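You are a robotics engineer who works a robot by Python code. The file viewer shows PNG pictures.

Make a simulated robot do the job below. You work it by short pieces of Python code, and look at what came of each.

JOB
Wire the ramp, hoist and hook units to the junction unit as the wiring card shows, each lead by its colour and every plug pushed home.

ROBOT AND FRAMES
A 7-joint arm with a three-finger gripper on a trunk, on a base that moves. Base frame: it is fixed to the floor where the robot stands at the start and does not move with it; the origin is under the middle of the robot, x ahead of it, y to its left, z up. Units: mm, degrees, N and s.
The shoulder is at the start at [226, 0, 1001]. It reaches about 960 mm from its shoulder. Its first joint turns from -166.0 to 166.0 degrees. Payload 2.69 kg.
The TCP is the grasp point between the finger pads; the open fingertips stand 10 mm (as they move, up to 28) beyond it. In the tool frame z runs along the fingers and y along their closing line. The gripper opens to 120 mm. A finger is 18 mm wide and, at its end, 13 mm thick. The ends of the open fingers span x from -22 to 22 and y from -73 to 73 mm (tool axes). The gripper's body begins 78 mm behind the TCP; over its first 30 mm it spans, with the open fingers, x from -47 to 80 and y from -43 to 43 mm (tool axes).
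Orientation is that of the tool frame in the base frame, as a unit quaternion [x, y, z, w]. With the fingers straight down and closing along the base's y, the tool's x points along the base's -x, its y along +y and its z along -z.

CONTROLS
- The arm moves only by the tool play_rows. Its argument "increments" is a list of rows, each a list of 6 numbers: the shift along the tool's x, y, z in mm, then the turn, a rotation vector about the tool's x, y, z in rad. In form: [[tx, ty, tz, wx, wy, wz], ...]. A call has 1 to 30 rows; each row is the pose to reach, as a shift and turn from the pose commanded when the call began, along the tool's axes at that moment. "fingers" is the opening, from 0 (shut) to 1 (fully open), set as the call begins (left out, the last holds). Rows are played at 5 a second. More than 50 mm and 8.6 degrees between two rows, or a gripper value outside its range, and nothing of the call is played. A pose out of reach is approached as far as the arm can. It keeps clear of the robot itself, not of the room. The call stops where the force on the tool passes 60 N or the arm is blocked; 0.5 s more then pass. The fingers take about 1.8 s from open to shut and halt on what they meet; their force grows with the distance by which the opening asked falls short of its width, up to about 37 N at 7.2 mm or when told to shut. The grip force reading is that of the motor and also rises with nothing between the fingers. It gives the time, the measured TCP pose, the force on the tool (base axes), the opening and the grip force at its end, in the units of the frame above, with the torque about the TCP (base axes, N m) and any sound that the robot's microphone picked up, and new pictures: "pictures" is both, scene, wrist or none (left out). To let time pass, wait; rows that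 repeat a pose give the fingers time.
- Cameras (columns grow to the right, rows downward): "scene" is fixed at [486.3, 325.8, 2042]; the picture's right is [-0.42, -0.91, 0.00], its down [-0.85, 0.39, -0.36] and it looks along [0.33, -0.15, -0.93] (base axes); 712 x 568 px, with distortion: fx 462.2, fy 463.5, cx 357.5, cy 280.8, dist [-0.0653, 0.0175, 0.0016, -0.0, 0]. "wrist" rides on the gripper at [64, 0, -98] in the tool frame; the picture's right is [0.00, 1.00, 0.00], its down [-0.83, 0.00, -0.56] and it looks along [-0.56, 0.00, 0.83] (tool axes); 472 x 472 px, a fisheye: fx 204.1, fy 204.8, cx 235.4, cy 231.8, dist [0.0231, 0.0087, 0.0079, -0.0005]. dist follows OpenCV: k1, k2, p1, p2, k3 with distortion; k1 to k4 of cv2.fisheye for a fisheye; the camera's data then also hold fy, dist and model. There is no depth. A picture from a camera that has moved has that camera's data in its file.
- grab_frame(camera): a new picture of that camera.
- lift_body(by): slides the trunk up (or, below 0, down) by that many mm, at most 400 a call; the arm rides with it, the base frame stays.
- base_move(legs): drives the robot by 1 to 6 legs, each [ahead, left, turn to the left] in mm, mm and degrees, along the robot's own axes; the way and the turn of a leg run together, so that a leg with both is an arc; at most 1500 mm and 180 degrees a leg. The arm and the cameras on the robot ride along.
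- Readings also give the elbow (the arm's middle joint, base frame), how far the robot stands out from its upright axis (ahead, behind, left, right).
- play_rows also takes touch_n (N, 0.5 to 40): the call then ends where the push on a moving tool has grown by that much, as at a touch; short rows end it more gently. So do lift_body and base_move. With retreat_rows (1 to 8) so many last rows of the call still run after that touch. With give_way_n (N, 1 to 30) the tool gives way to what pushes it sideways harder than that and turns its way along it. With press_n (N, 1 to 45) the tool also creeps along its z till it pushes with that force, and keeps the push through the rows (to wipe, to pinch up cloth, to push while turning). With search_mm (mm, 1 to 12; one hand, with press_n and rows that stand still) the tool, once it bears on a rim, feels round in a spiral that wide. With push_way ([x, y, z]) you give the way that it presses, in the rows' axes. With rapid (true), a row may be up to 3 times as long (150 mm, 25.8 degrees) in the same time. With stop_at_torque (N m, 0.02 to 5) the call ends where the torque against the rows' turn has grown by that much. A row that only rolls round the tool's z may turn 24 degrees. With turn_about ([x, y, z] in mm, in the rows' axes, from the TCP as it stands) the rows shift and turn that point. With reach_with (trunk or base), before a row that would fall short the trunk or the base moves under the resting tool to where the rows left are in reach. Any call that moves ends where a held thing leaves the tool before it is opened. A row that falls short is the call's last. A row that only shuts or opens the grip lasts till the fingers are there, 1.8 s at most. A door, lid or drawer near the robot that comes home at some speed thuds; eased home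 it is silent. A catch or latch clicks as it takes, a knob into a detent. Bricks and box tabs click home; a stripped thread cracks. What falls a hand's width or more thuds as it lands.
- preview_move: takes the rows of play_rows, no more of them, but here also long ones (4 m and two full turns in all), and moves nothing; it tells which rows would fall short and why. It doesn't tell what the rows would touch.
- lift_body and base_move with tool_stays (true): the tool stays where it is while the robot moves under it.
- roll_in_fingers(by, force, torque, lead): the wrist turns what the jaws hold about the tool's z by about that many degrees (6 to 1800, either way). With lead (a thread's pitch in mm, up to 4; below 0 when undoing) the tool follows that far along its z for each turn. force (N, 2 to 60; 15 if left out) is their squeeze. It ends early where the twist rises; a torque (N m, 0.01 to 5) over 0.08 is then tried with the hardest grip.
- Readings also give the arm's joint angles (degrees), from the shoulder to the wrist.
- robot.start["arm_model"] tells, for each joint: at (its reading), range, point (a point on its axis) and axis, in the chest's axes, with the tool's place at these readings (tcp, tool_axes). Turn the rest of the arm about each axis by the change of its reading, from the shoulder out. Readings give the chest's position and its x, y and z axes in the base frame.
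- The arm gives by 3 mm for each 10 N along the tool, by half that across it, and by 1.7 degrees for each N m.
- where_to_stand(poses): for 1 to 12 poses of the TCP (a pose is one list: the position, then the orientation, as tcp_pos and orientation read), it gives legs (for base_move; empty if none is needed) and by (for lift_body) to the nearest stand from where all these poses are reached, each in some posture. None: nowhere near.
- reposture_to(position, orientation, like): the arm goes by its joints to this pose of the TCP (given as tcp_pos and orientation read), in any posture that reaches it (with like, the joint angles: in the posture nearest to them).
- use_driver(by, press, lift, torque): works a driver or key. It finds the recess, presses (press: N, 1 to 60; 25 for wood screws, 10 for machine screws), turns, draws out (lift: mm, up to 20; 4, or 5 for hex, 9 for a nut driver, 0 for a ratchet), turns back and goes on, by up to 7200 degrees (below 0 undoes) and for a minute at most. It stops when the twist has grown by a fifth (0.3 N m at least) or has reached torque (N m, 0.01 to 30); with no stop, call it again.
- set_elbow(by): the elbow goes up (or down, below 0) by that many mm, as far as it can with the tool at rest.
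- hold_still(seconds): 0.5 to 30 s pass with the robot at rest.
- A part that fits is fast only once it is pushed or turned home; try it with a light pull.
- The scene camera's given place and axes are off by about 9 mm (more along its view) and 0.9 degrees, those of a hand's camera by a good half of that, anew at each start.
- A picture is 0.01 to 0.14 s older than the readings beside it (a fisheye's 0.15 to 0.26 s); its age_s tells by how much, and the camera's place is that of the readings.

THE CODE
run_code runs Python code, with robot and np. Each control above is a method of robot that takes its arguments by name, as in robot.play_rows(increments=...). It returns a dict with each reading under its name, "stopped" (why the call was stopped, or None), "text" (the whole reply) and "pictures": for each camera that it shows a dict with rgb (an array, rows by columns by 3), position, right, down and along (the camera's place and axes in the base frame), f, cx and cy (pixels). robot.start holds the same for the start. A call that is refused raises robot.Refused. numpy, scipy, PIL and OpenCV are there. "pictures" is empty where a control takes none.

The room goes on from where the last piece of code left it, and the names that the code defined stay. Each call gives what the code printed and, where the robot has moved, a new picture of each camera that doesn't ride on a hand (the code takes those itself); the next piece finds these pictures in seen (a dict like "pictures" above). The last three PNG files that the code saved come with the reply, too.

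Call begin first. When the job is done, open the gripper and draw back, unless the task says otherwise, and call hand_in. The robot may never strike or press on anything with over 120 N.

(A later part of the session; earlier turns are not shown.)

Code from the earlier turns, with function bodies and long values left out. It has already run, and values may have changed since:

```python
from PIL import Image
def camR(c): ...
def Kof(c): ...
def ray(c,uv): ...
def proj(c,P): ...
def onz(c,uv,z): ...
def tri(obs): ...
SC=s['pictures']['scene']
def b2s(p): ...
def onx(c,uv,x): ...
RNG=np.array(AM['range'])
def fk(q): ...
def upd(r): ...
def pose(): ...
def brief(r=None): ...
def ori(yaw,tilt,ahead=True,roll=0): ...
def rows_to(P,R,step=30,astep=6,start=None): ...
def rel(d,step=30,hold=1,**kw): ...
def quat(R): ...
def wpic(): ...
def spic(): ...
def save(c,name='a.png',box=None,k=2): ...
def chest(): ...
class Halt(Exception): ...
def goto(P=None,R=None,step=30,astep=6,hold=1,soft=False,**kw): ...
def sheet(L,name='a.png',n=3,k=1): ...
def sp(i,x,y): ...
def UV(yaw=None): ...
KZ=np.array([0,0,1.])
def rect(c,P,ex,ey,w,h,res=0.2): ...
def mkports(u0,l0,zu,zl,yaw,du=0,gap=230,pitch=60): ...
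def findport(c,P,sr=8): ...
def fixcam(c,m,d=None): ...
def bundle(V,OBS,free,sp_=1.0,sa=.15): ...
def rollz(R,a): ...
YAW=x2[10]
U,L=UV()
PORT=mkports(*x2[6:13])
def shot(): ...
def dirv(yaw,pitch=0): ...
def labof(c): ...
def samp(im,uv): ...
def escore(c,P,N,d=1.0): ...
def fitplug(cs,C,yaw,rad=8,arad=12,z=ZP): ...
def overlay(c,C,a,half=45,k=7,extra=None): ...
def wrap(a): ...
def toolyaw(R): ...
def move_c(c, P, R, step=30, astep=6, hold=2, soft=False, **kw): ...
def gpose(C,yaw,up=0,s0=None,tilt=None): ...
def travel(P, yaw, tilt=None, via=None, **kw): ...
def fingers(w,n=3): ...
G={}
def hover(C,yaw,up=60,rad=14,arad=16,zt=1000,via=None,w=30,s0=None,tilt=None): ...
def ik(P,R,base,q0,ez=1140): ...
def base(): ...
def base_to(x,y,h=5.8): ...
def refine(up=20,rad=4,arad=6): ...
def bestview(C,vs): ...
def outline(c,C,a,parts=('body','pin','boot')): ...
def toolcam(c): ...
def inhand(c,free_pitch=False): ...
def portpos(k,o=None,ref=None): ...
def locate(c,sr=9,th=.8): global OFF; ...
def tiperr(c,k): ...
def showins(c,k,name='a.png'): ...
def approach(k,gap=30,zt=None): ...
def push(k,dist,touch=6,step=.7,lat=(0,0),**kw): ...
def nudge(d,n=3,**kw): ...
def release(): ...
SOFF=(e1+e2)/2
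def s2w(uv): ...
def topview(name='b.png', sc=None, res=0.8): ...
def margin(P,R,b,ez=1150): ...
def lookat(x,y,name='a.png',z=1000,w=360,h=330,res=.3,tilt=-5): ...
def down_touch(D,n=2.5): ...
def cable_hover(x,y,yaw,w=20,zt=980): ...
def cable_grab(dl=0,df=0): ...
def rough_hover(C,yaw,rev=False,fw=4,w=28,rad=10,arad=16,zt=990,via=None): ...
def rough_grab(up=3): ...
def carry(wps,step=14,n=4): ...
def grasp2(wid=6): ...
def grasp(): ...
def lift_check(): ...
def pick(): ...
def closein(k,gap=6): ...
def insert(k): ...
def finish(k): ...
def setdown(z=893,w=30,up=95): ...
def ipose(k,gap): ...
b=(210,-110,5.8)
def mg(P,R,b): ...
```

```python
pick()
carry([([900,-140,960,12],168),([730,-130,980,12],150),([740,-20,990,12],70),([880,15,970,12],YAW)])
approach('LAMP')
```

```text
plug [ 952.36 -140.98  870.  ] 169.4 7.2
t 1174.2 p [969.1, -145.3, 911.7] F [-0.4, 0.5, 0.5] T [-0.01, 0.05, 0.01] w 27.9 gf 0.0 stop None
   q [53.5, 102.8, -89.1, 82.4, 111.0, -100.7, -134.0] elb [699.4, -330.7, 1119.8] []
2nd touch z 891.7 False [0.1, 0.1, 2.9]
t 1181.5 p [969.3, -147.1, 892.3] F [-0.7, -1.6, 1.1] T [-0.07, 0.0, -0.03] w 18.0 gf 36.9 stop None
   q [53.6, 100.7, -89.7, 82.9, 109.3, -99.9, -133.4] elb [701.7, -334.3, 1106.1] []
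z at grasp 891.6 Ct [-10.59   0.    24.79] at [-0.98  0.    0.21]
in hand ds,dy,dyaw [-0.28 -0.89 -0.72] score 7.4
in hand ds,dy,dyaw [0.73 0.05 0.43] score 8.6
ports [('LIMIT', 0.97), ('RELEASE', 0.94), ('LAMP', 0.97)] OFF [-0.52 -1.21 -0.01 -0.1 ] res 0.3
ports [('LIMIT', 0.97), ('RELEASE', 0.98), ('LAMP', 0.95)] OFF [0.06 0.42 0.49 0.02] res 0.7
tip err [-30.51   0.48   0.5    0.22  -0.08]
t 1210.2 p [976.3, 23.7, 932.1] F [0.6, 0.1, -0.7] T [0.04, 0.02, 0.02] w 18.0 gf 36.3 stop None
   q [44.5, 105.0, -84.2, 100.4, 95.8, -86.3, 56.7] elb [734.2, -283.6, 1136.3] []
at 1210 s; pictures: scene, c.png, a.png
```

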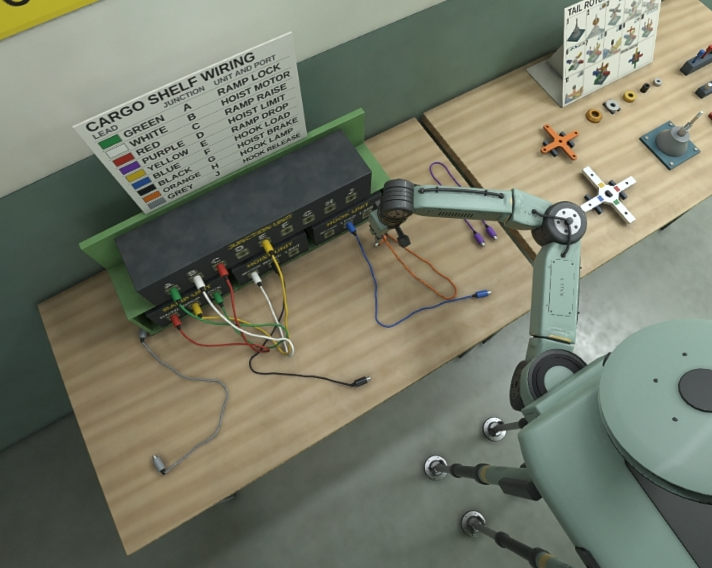

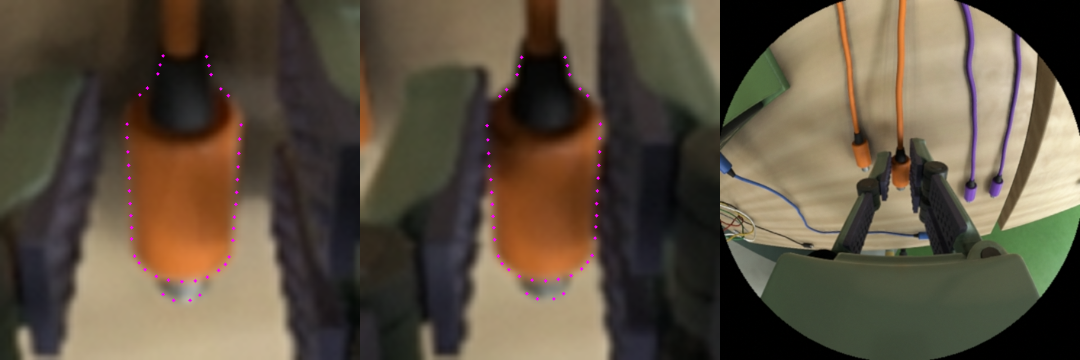

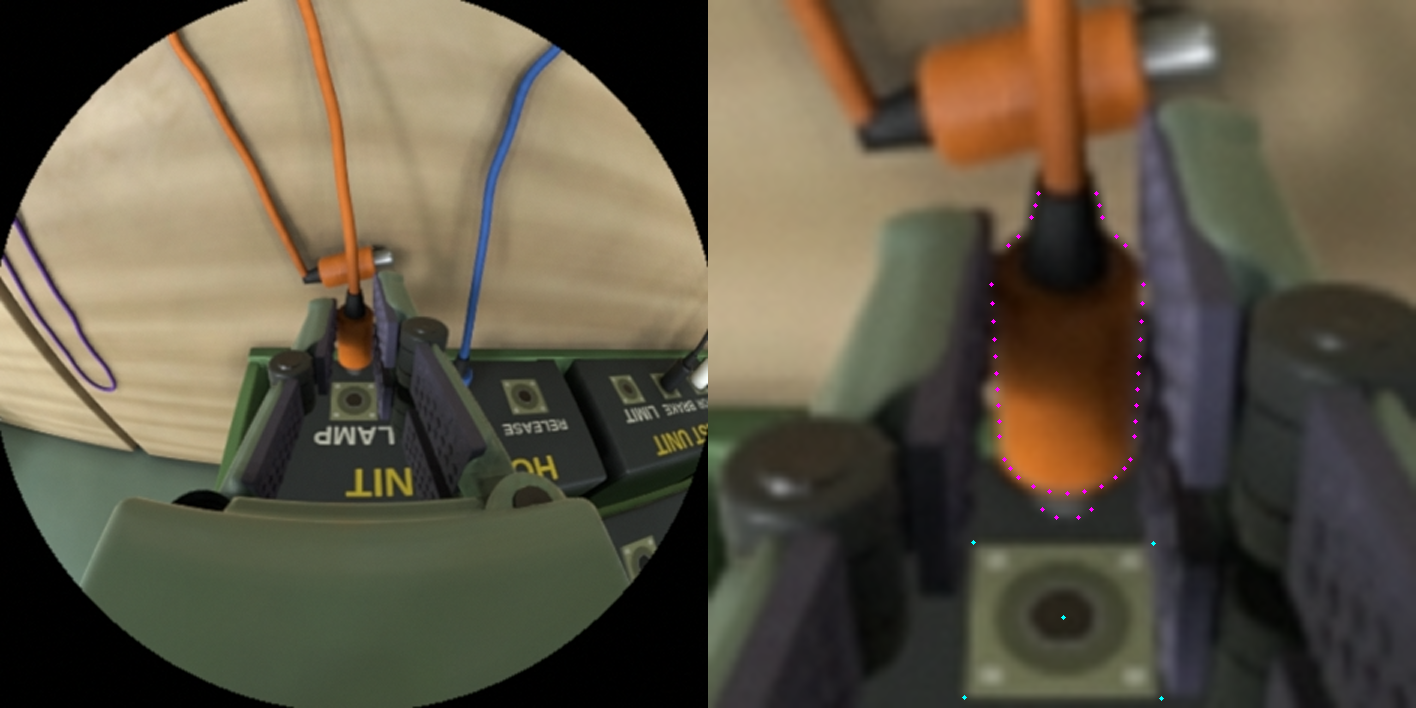

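```python
insert('LAMP')
cA=lookat(860,-80,'b.png',z=1030,w=480,h=400,res=.42)
```

```text
ports [('LIMIT', 0.95), ('RELEASE', 0.97)] OFF [ 0.24 -0.83 -0.   -0.01] res 0.0
tip err [-4.64  0.58  0.57 -0.21 -0.13]
push F(u,l,z) [-2.21  0.02 -1.7 ] | []
seated [12.12  1.27 -0.5  -0.11 -0.9 ] snap True T [0.0, 0.36, 0.02]
depth:force 2.2:-1,1,-2 z32| 3.3:-4,1,-1 z31| 5.9:-2,0,-1 z31| 6.2:-4,-0,-1 z31| 6.5:-6,0,-0 z32| 6.8:-9,1,-1 z32| 7.2:-9,0,1 z31| 7.5:-11,-1,-1 z31| 8.0:-13,-0,-1 z32| 10.8:-11,0,0 z31*| 11.1:-12,0,-0 z32| 11.1:-14,1,0 z32| 11.1:-18,1,-0 z32| 11.3:-20,-1,1 z32| 11.3:-5,0,-0 z32| 12.1:-4,1,-1 z32| 12.0:-0,1,-1 z32| 12.1:4,1,-2 z32| 12.1:1,0,-1 z32|
t 1230.8 p [1017.3, 28.4, 931.7] F [0.0, 0.6, -0.2] T [-0.01, 0.0, -0.01] w 28.4 gf 0.0 stop None
   q [40.0, 103.9, -85.6, 91.2, 94.5, -86.3, 52.2] elb [746.8, -261.7, 1128.3] []
ports [('LIMIT', 0.96), ('RELEASE', 0.97)] OFF [ 0.62 -0.9   0.11 -0.05] res 0.2
at 1237 s; pictures: scene, a.png, b.png
```

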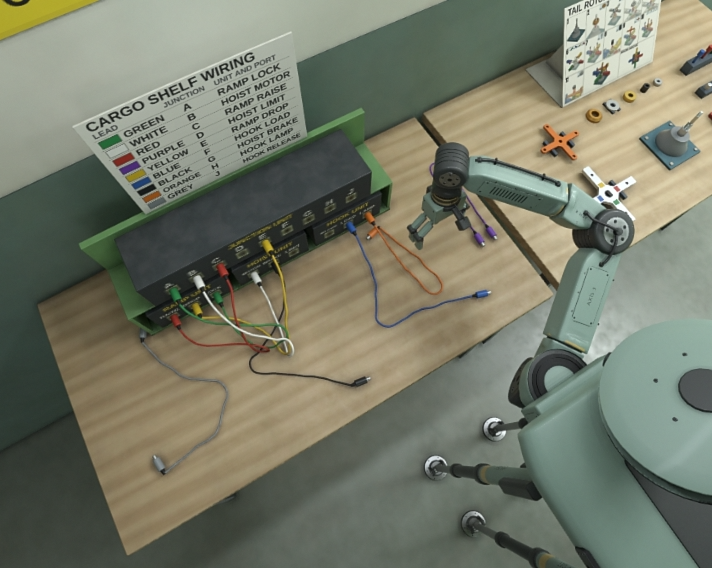

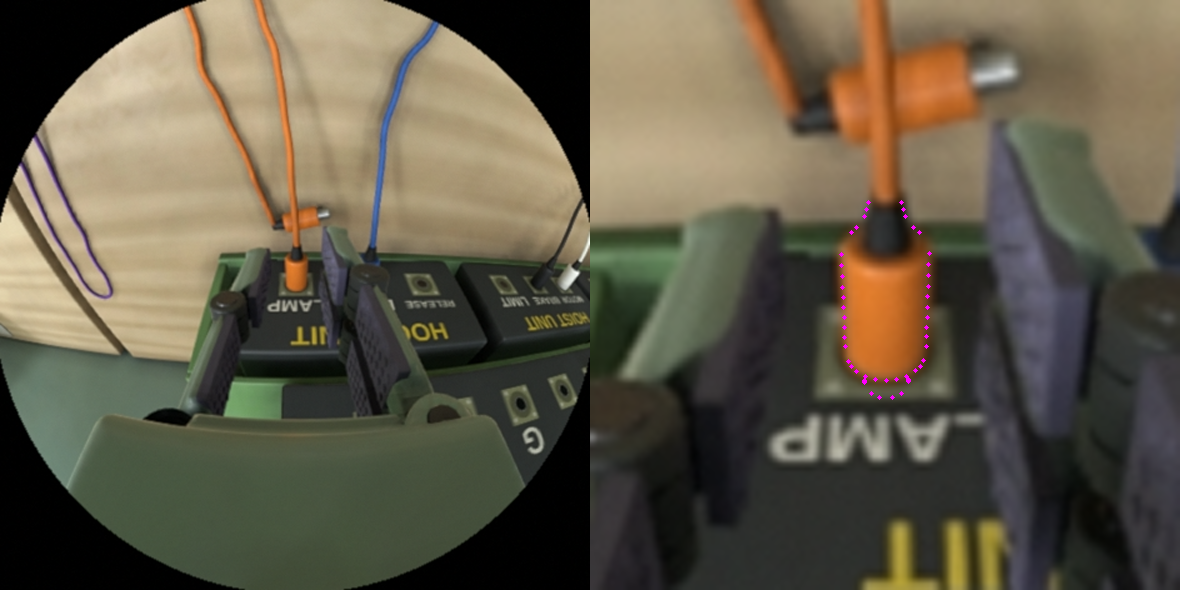

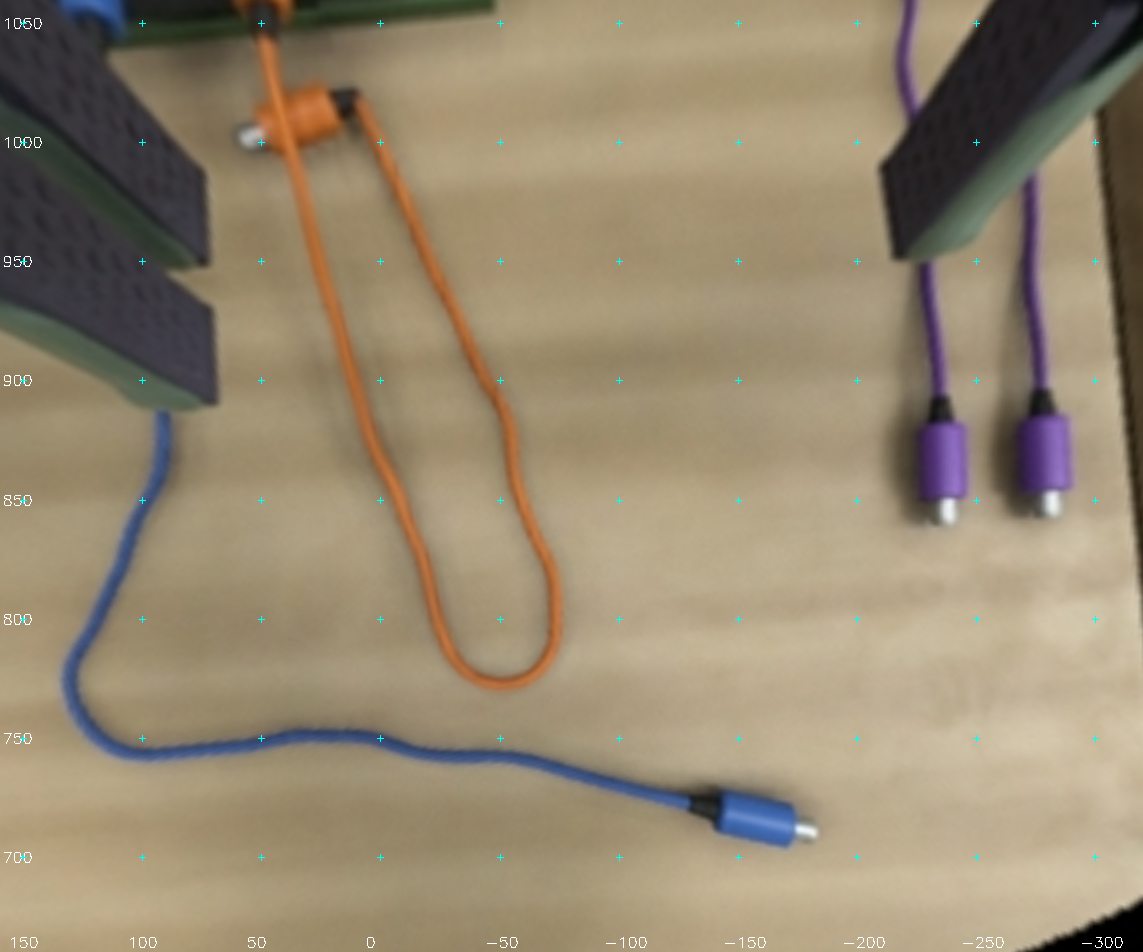

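```python
travel([860,-200,1000],90); hover([863,-235],181,zt=980,w=28,via=91); pick()
carry([([820,-220,980,12],170),([790,-170,1060,15],90),([800,-150,1200,40],20),([820,-120,1360,65],YAW)]); brief()
upd(robot.hold_still(seconds=1.5)); c=shot(); save(c,'a.png',k=1.6)
```

```text
plug [ 865.33 -232.39  870.  ] 181.9 10.4
t 1245.0 p [876.9, -234.0, 952.6] F [0.1, 0.5, -0.2] T [0.02, 0.04, 0.0] w 28.1 gf 0.0 stop None
   q [72.9, 105.6, -82.2, 97.9, 113.3, -105.4, -147.0] elb [605.7, -400.2, 1139.2] []
plug [ 865.26 -233.44  870.  ] 181.8 9.0
t 1246.3 p [883.4, -233.2, 914.0] F [0.7, -0.9, 0.1] T [0.0, -0.03, 0.01] w 28.1 gf 0.1 stop None
   q [71.9, 102.9, -85.6, 98.8, 109.9, -102.8, -147.7] elb [612.7, -398.0, 1121.9] []
2nd touch z 894.4 True [-0.1, -0.3, 0.4]
t 1253.7 p [881.0, -231.9, 895.4] F [0.4, 0.1, 0.1] T [-0.03, 0.0, -0.01] w 17.7 gf 36.6 stop None
   q [72.3, 100.7, -86.3, 100.6, 107.7, -101.4, -146.7] elb [613.2, -401.8, 1110.2] []
z at grasp 894.5 Ct [-10.55   0.    25.44] at [-0.98  0.    0.2 ]
in hand ds,dy,dyaw [-1.    1.49 -0.4 ] score 8.6
in hand ds,dy,dyaw [-1.72 -0.01 -0.63] score 9.0
t 1277.7 p [818.1, -118.3, 1361.0] F [-0.1, -0.3, -0.5] T [0.02, 0.01, 0.0] w 17.7 gf 36.6 stop None
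   q [78.8, 113.4, -22.4, 112.9, 92.4, -94.3, 48.6] elb [546.7, -394.9, 1211.5] []
at 1280 s; pictures: scene, c.png, a.png
```

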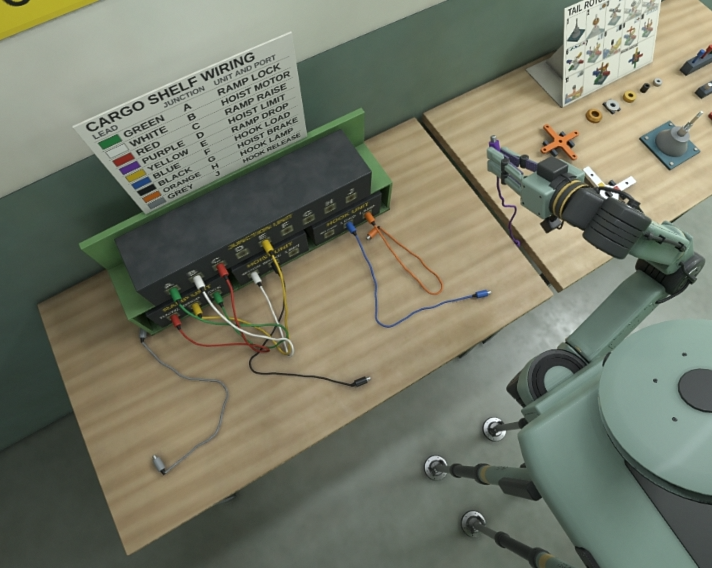

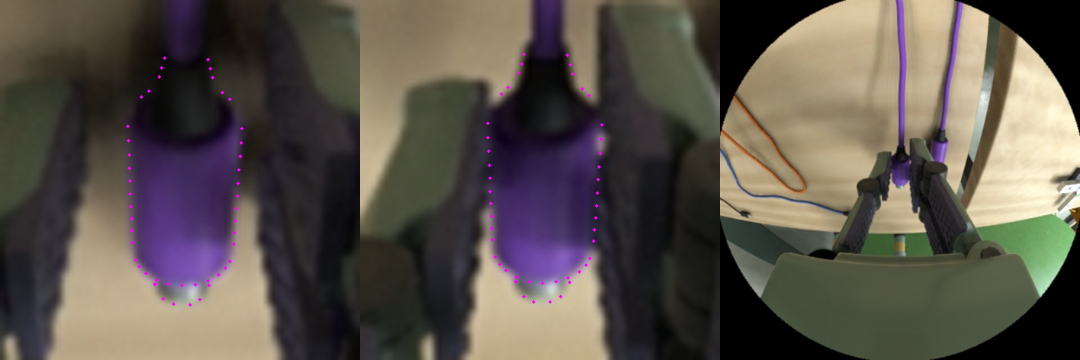

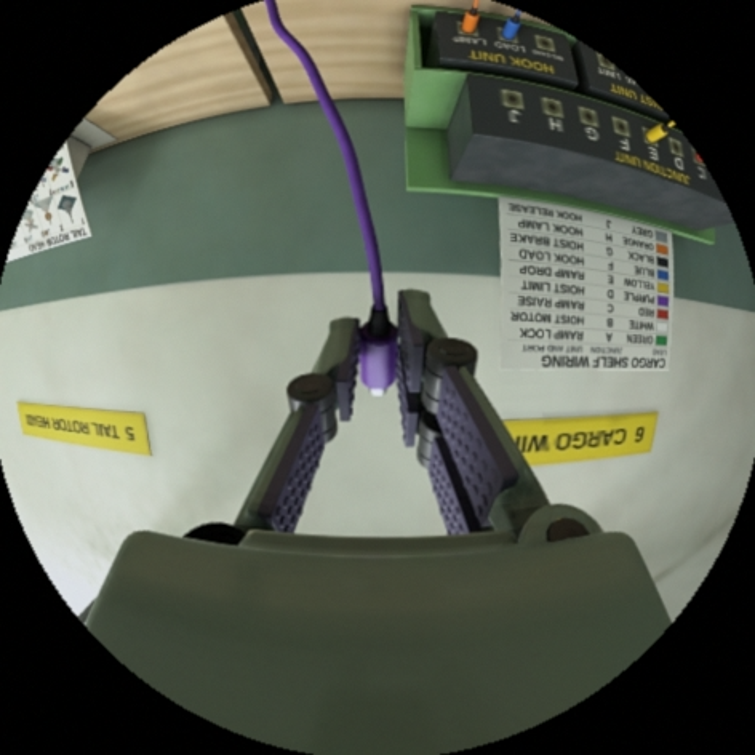

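```python
sc=spic(); save(sc,'a.png',box=(450,120,610,300),k=6); print(s2w((517,243)), proj(SC,[[818,-118,z] for z in (870,1000,1100,1200,1340)]-SOFF))
```

```text
[ 804.07 -327.09  870.  ] [[450.48 267.58]
 [460.18 247.35]
 [469.11 228.68]
 [479.7  206.48]
 [498.3  167.35]]
at 1280 s; pictures: a.png
```

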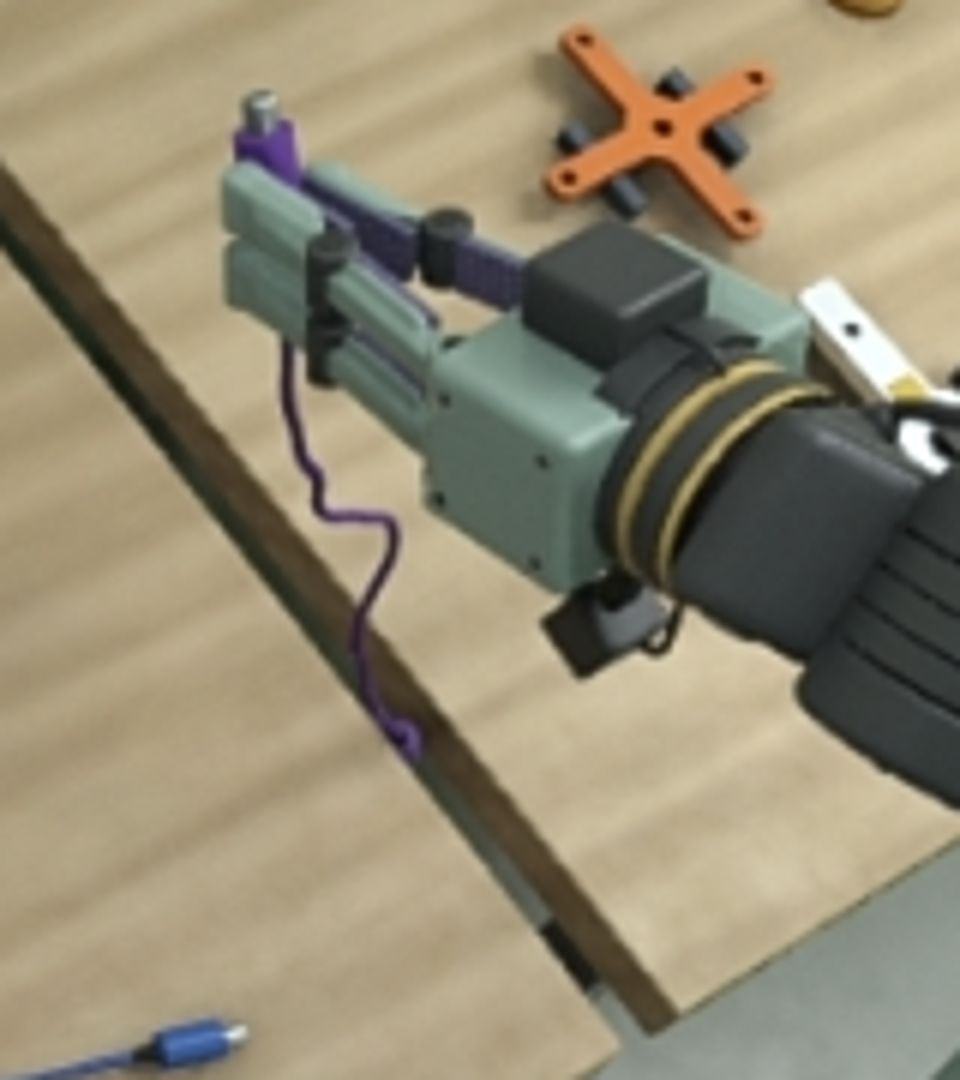

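```python
carry([([850,-230,1410,68],YAW),([860,-240,1510,78],YAW)],step=8,n=3); brief()
upd(robot.hold_still(seconds=1.5)); sc=spic(); save(sc,'a.png',box=(430,30,680,310),k=4)
```

```text
t 1289.9 p [858.7, -238.6, 1510.8] F [-1.3, 0.3, 0.0] T [0.01, -0.01, -0.03] w 17.7 gf 36.0 stop None
   q [75.1, 115.8, -17.7, 84.7, 82.0, -88.9, 23.0] elb [555.1, -379.9, 1224.6] []
at 1292 s; pictures: scene, a.png
```

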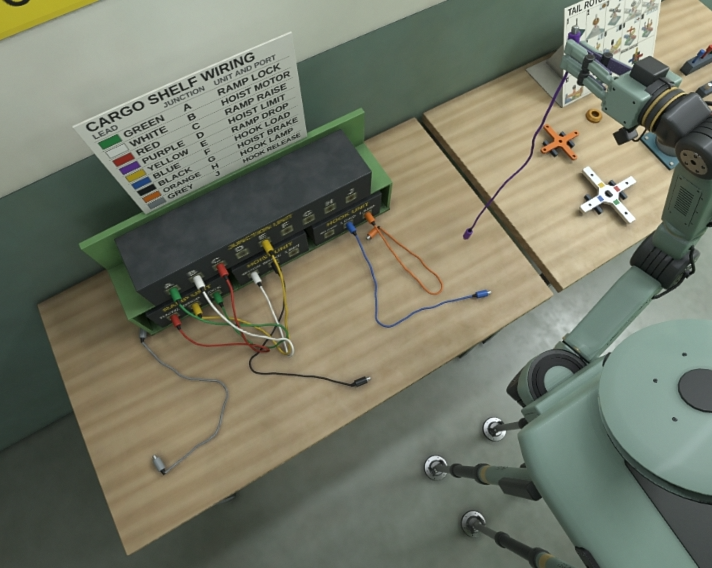

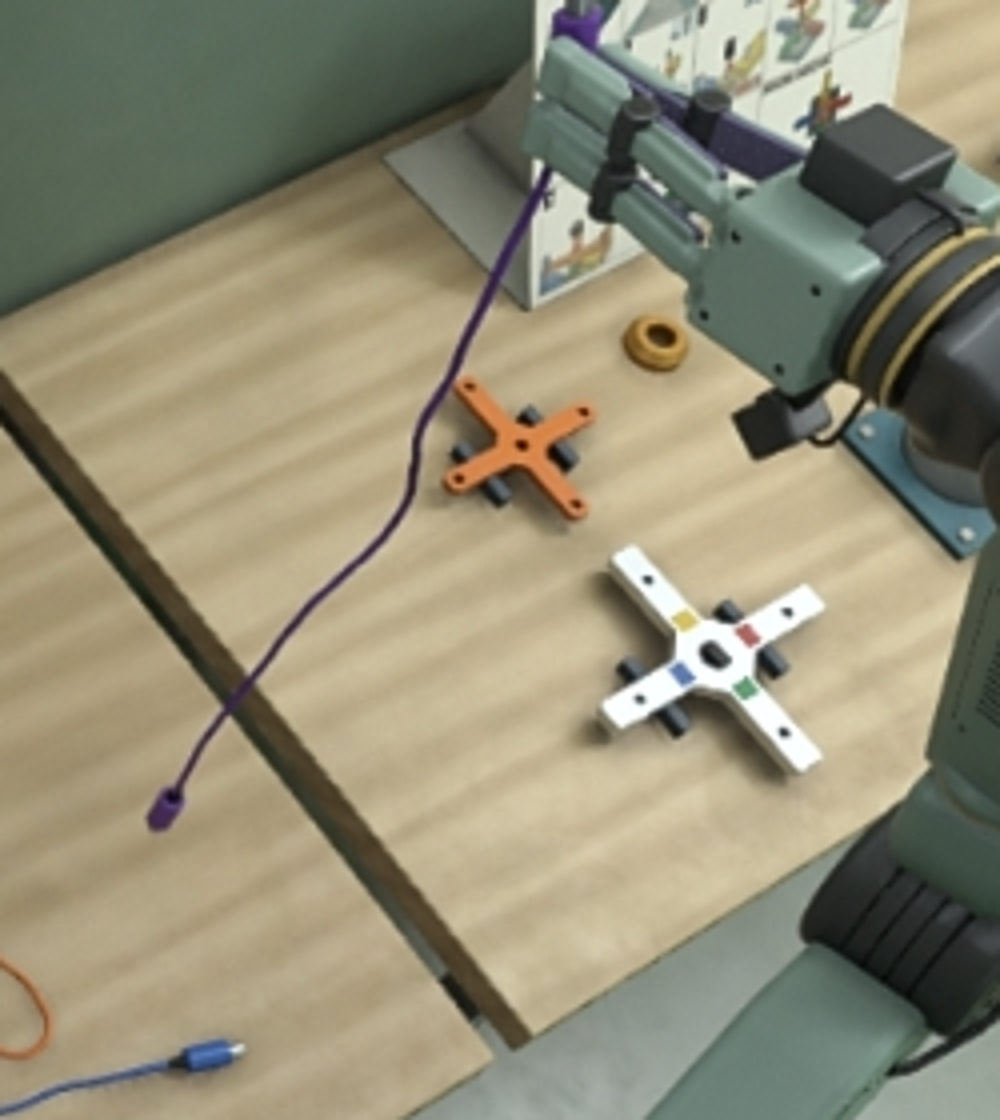

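```python
carry([([860,-160,1510,78],YAW)])
r=upd(robot.base_move(legs=[[-20,170,0]],tool_stays=True)); brief(); print(base())
wps=[([860,-40,1420,70],YAW),([865,150,1300,55],YAW),([880,235,1130,25],YAW),([915,240,1010,12],YAW)]
for P,y in wps: print(mg(P[:3],ori(y,P[3],False),base()))
carry(wps); G['port']='LIMIT'; brief(); c=shot(); save(c,'a.png',k=1.6)
```

```text
t 1302.4 p [859.4, -163.7, 1510.4] F [-0.4, -0.2, -0.5] T [0.05, 0.04, 0.0] w 17.7 gf 36.1 stop None
   q [70.9, 112.7, -15.6, 71.9, 77.6, -89.1, 8.5] elb [547.1, -212.9, 1209.6] []
[178.4  48.2   5.7]
(0, array([  47.,  103.,   -8.,   94.,   55., -115.,   20.]))
(-5, array([  37.,  104.,  -29.,  106.,   65., -120.,   50.]))
(3, array([  36.,  105.,  -54.,  101.,   89., -112.,   65.]))
(18, array([ 37., 107., -75.,  96.,  98., -97.,  61.]))
t 1332.3 p [916.8, 238.8, 1010.1] F [-0.5, -0.2, -0.9] T [-0.02, 0.02, -0.02] w 17.2 gf 35.7 stop None
   q [36.4, 103.4, -72.1, 96.5, 95.1, -100.3, 61.6] elb [720.3, -75.7, 1132.7] []
at 1333 s; pictures: scene, a.png
```

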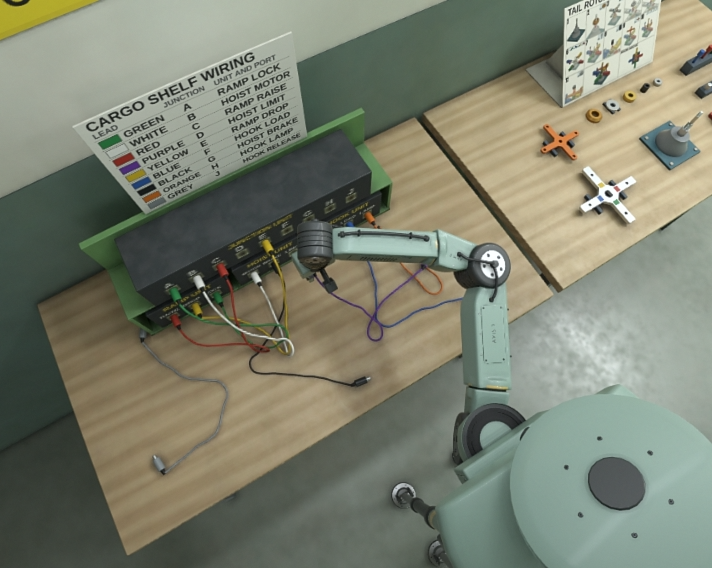

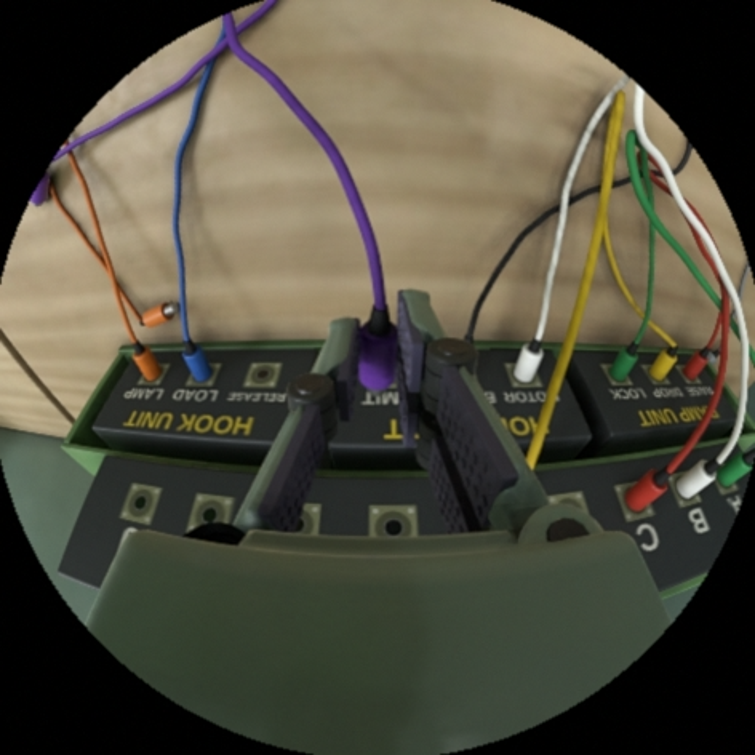

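```python
G['lean']=6; approach('LIMIT'); C_,a_,im_=inhand(G['c']); print(C_,a_); Image.fromarray(im_).save('c.png')
```

```text
ports [('LIMIT', 0.98), ('RELEASE', 0.98)] OFF [-0.17  0.13 -0.04 -0.05] res 0.1
ports [('LIMIT', 0.94), ('RELEASE', 0.98)] OFF [-0.49 -0.37  0.74 -0.1 ] res 0.2
tip err [-31.67  -0.42   1.16  -0.31  -0.07]
t 1336.7 p [953.6, 249.7, 932.7] F [0.3, -0.8, 0.2] T [0.0, -0.01, -0.01] w 17.2 gf 35.7 stop None
   q [36.4, 95.7, -76.8, 94.2, 89.8, -91.6, 59.0] elb [729.2, -79.4, 1076.6] []
in hand ds,dy,dyaw [ 0.17 -0.45 -2.22] score 6.9
[-9.27 -0.45 25.18] [-0.98 -0.04  0.2 ]
at 1337 s; pictures: scene, a.png, c.png
```

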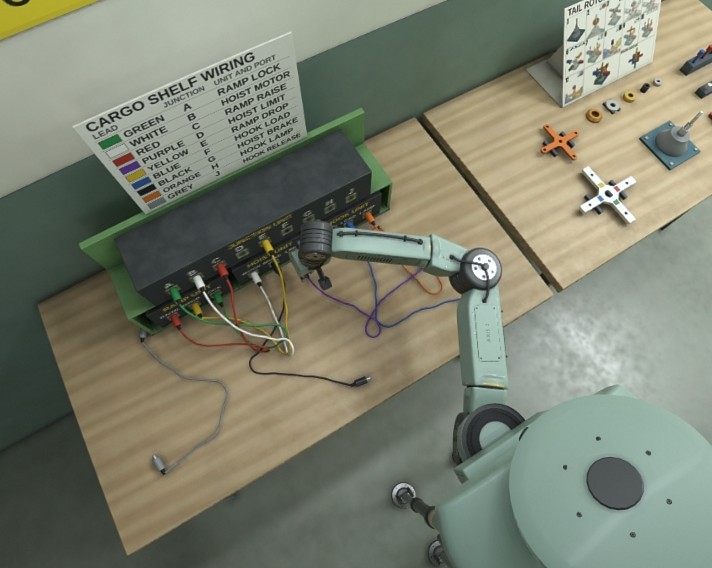

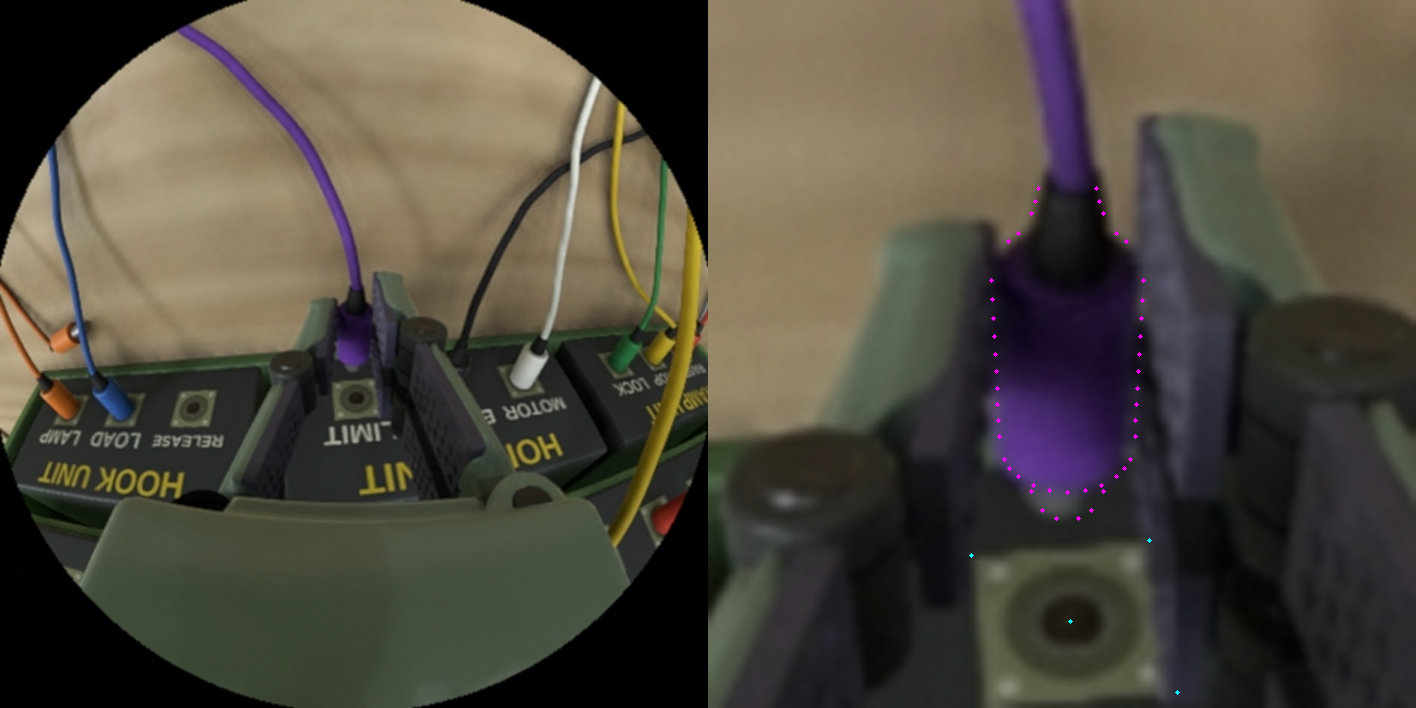

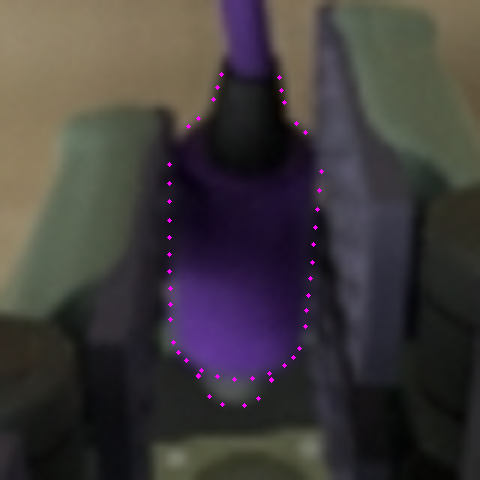

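```python
def skew(c,f=.9):
    C_,a_,im_=inhand(c); G['Ct']=np.array([C_[0],C_[1]*.7,C_[2]]); a_=np.array([a_[0],a_[1]*f,a_[2]]); G['at']=a_/np.linalg.norm(a_)
skew(G['c'])
move_c(G['c'],*ipose('LIMIT',29)); c=shot(); locate(c,4); G['c']=c; print(tiperr(c,'LIMIT'))
insert('LIMIT'); G['lean']=0
rel([-40,-40,0]); cA=lookat(850,-20,'b.png',z=1030,w=500,h=400,res=.42)
```

```text
in hand ds,dy,dyaw [ 0.17 -0.45 -2.22] score 6.9
ports [('LIMIT', 0.89), ('RELEASE', 0.98)] OFF [-0.94 -0.11 -0.69 -0.08] res 0.4
[-27.1   -0.13  -1.02   0.05  -0.08]
ports [('RELEASE', 0.97)] OFF [-1.37  1.42 -0.05 -0.01] res 0.0
tip err [-5.06 -0.65 -0.69  0.21  0.03]
push F(u,l,z) [-3.25 -3.29  0.5 ] | []
seated [11.42 -0.95  1.56  0.51 -1.14] snap True T [-0.07, 0.48, 0.09]
depth:force 3.3:-4,-3,1 z34| 4.7:-4,-3,-0 z32| 6.5:-7,-2,0 z34| 6.9:-8,-3,-1 z34| 7.0:-9,-2,-1 z34| 7.1:-13,-0,2 z33| 7.5:-13,-2,-0 z33| 10.2:-10,-2,1 z32*| 11.5:-11,-0,1 z34| 11.5:-12,-1,-0 z34| 11.6:-16,0,0 z34| 11.6:-19,-1,1 z34| 12.0:-4,1,0 z33| 12.0:-2,1,-0 z33| 12.0:0,0,-0 z33| 12.0:2,3,1 z33| 11.9:0,0,-1 z33|
t 1357.2 p [994.5, 253.9, 932.8] F [-0.3, -0.4, -0.3] T [-0.01, -0.03, -0.01] w 28.8 gf 0.1 stop None
   q [32.3, 95.2, -77.2, 84.8, 88.3, -91.1, 50.8] elb [737.5, -55.5, 1078.6] []
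ports [('RELEASE', 0.97)] OFF [-2.22  1.19 -0.05 -0.01] res 0.0
at 1365 s; pictures: scene, a.png, b.png
```

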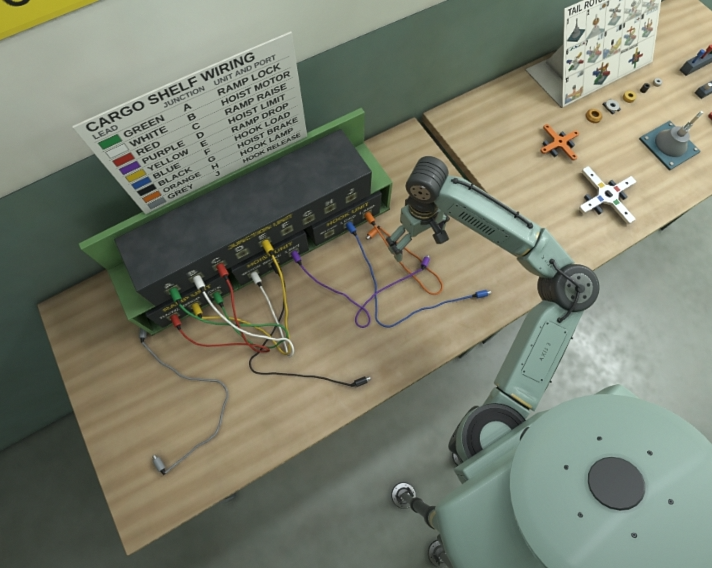

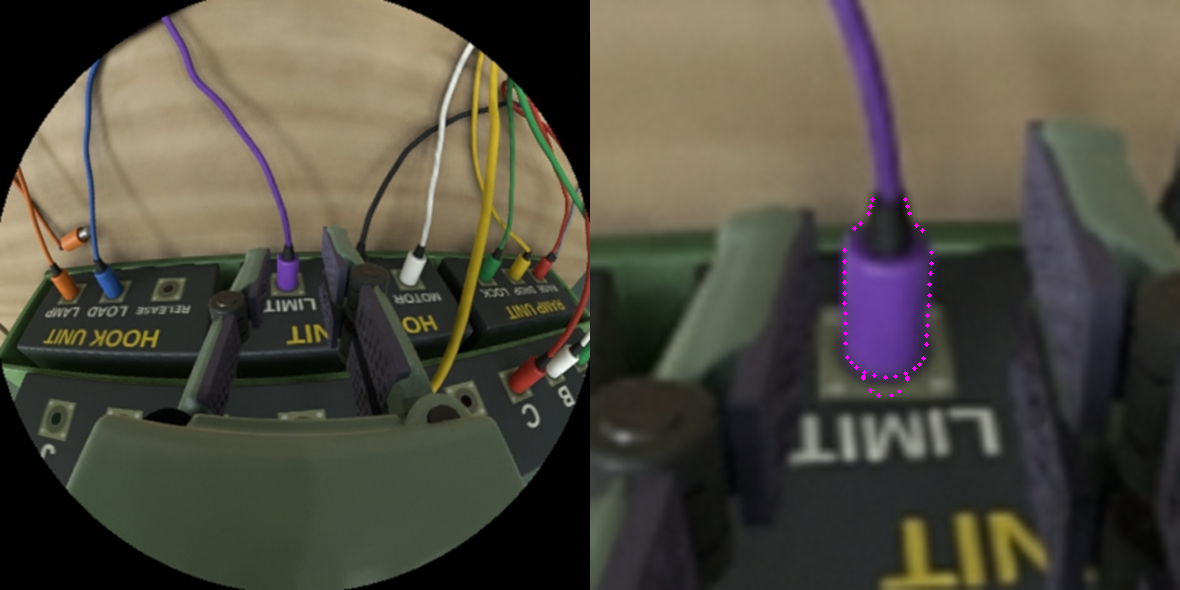

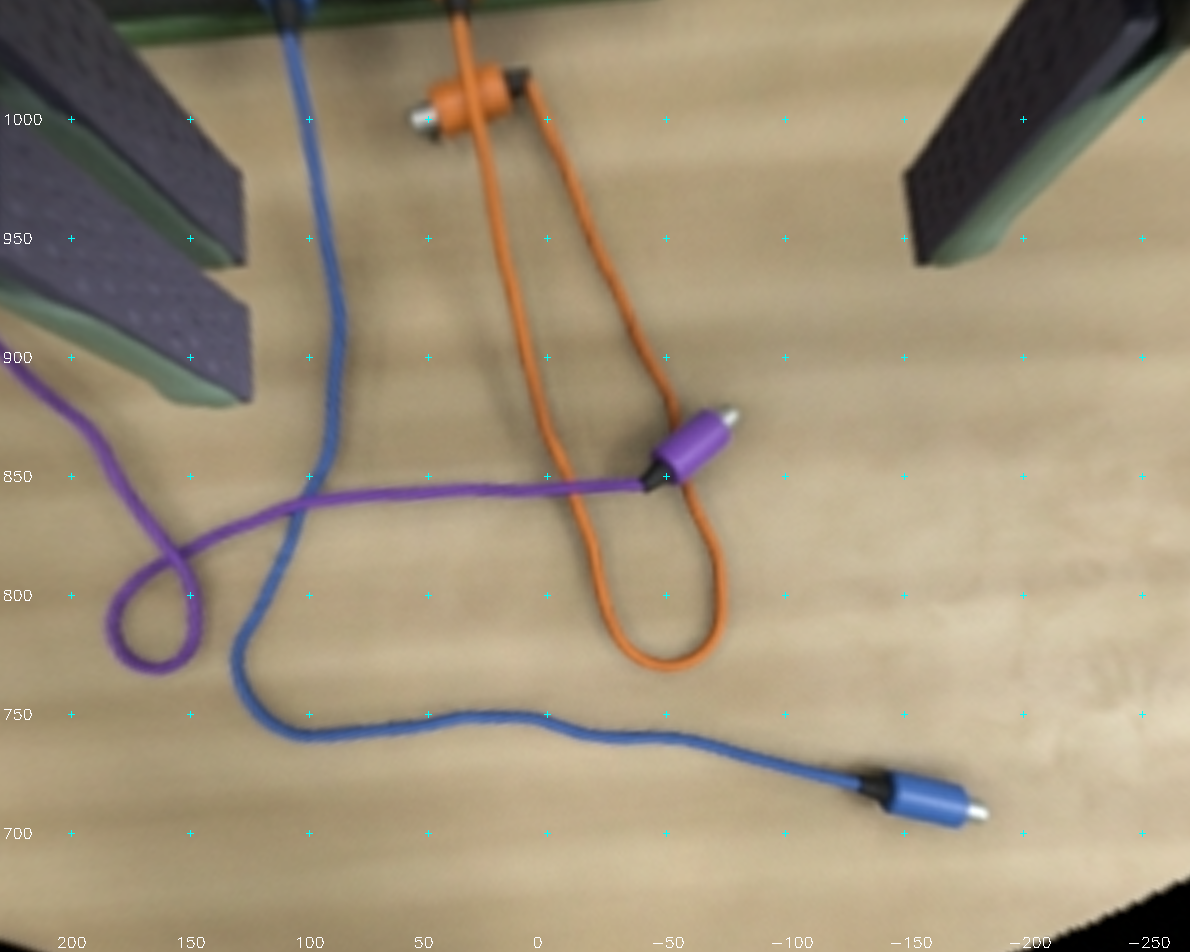

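```python
rough_hover([862,-62],-48,fw=4,w=28); rough_grab(up=6.5)
carry([([860,-75,925],-55),([850,-150,915],-85)]); setdown(896,up=70)
hover([850,-146],-85,zt=960,w=28)
```

```text
plug [864.14 -58.68 870.  ] -49.9 9.4
t 1368.4 p [863.9, -64.1, 936.5] F [-0.6, 0.9, 0.1] T [0.0, -0.02, -0.02] w 28.0 gf 0.1 stop None
   q [76.4, 107.4, -83.6, 104.0, 108.5, -91.9, 82.4] elb [547.2, -237.4, 1147.8] []
t 1372.8 p [866.8, -64.4, 895.6] F [-0.1, -0.1, -0.6] T [-0.02, 0.04, -0.01] w 17.6 gf 26.6 stop None
   q [76.2, 105.0, -87.6, 105.7, 104.9, -88.1, 85.3] elb [552.2, -242.8, 1134.1] []
plug [ 852.44 -137.85  870.  ] -88.0 10.0
t 1384.3 p [848.4, -129.9, 953.9] F [-0.1, 0.9, -0.3] T [0.02, 0.01, 0.0] w 27.5 gf 0.0 stop None
   q [81.3, 111.5, -83.9, 106.3, 101.3, -94.8, 116.1] elb [521.9, -241.3, 1174.2] []
at 1384 s; pictures: scene, a.png
```

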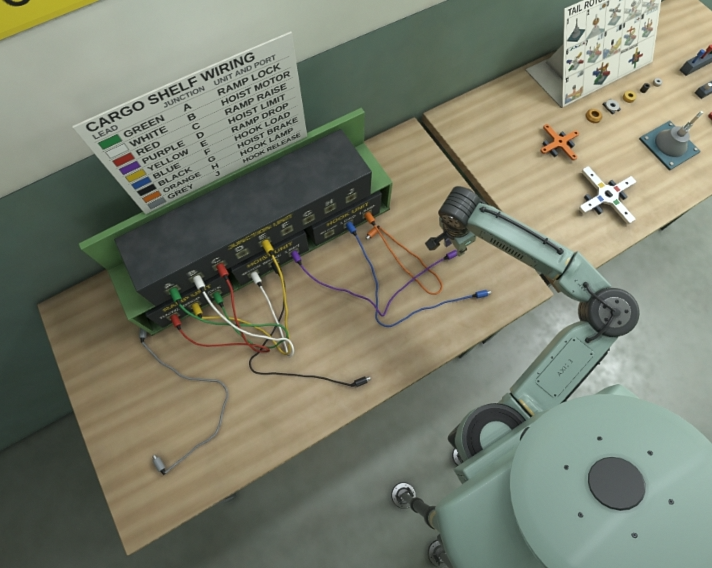

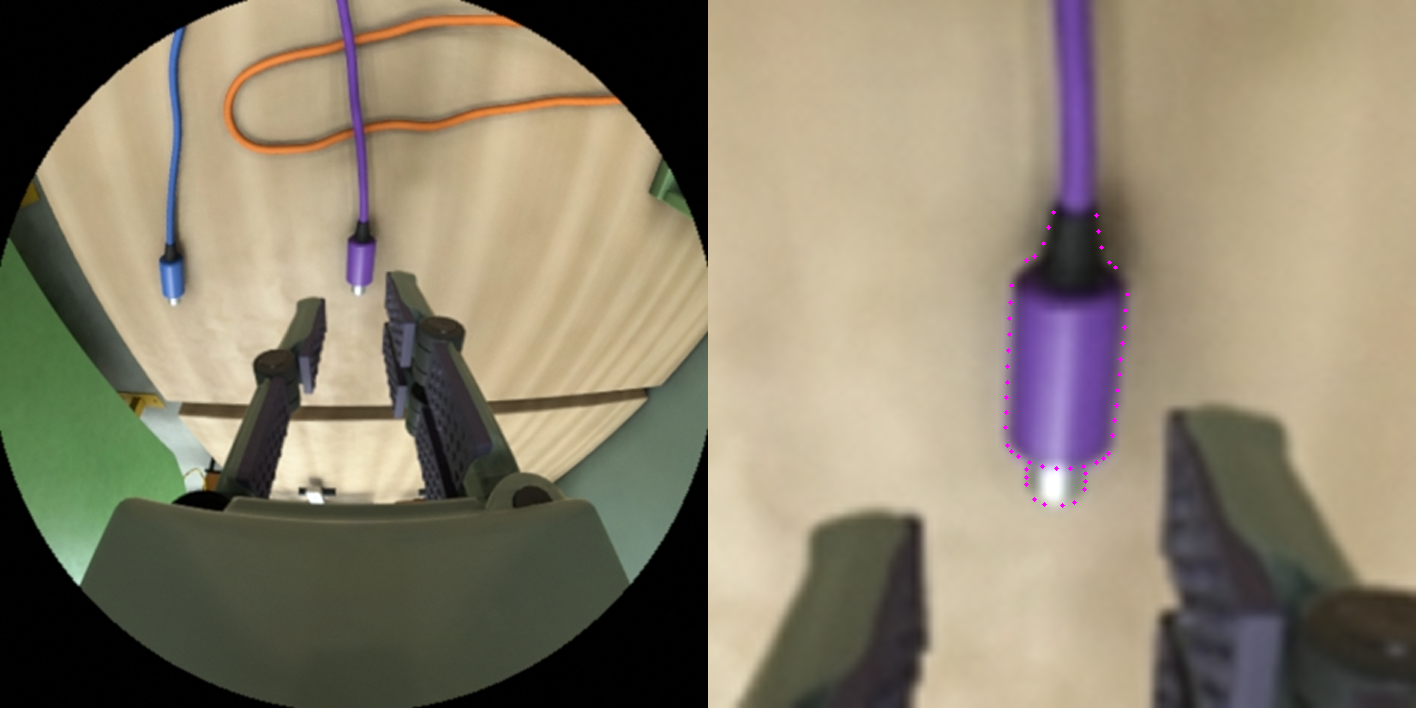

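```python
pick()
carry([([850,-70,1030,12],-60),([850,100,1100,15],-20)])
r=upd(robot.base_move(legs=[[-10,170,0]],tool_stays=True)); print(base())
carry([([860,280,1115,15],YAW),([885,368,1095,12],YAW)])
approach('D'); C_,a_,im_=inhand(G['c'])
```

```text
plug [ 852.19 -137.65  870.  ] -88.4 9.1
t 1385.7 p [851.6, -122.1, 914.0] F [-0.8, 0.7, -1.1] T [0.0, 0.01, 0.0] w 27.5 gf 0.2 stop None
   q [79.4, 108.5, -87.7, 107.6, 98.3, -93.0, 121.5] elb [531.8, -246.2, 1154.4] []
2nd touch z 893.6 True [0.1, -0.5, 0.5]
t 1393.2 p [852.5, -122.8, 893.2] F [-0.5, 0.6, 0.0] T [0.0, -0.02, 0.01] w 17.6 gf 36.8 stop None
   q [78.9, 106.8, -89.3, 107.9, 96.2, -92.1, 122.6] elb [534.7, -248.3, 1141.6] []
z at grasp 893.7 Ct [-10.53   0.    25.26] at [-0.98  0.    0.21]
in hand ds,dy,dyaw [-2.26 -0.57  0.66] score 8.4
in hand ds,dy,dyaw [-2.33 -0.09  0.48] score 8.6
[152.5 219.3   5.3]
ports [('D', 0.98), ('F', 0.97), ('G', 0.97)] OFF [ 0.02  0.11  0.12 -0.09] res 1.0
ports [('D', 0.96), ('F', 0.98), ('G', 0.97), ('H', 0.95)] OFF [ 0.15 -0.9  -1.01 -0.17] res 1.2
tip err [-30.6    0.68   1.27   0.27  -0.06]
t 1427.4 p [942.6, 373.2, 1061.2] F [-0.1, 0.4, -0.9] T [-0.01, -0.03, 0.0] w 17.6 gf 36.4 stop None
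   q [36.9, 112.5, -76.6, 82.0, 102.0, -97.8, 48.3] elb [675.3, 99.2, 1182.4] []
in hand ds,dy,dyaw [ 0.01 -0.44 -0.88] score 6.2
at 1427 s; pictures: scene, c.png, a.png
```

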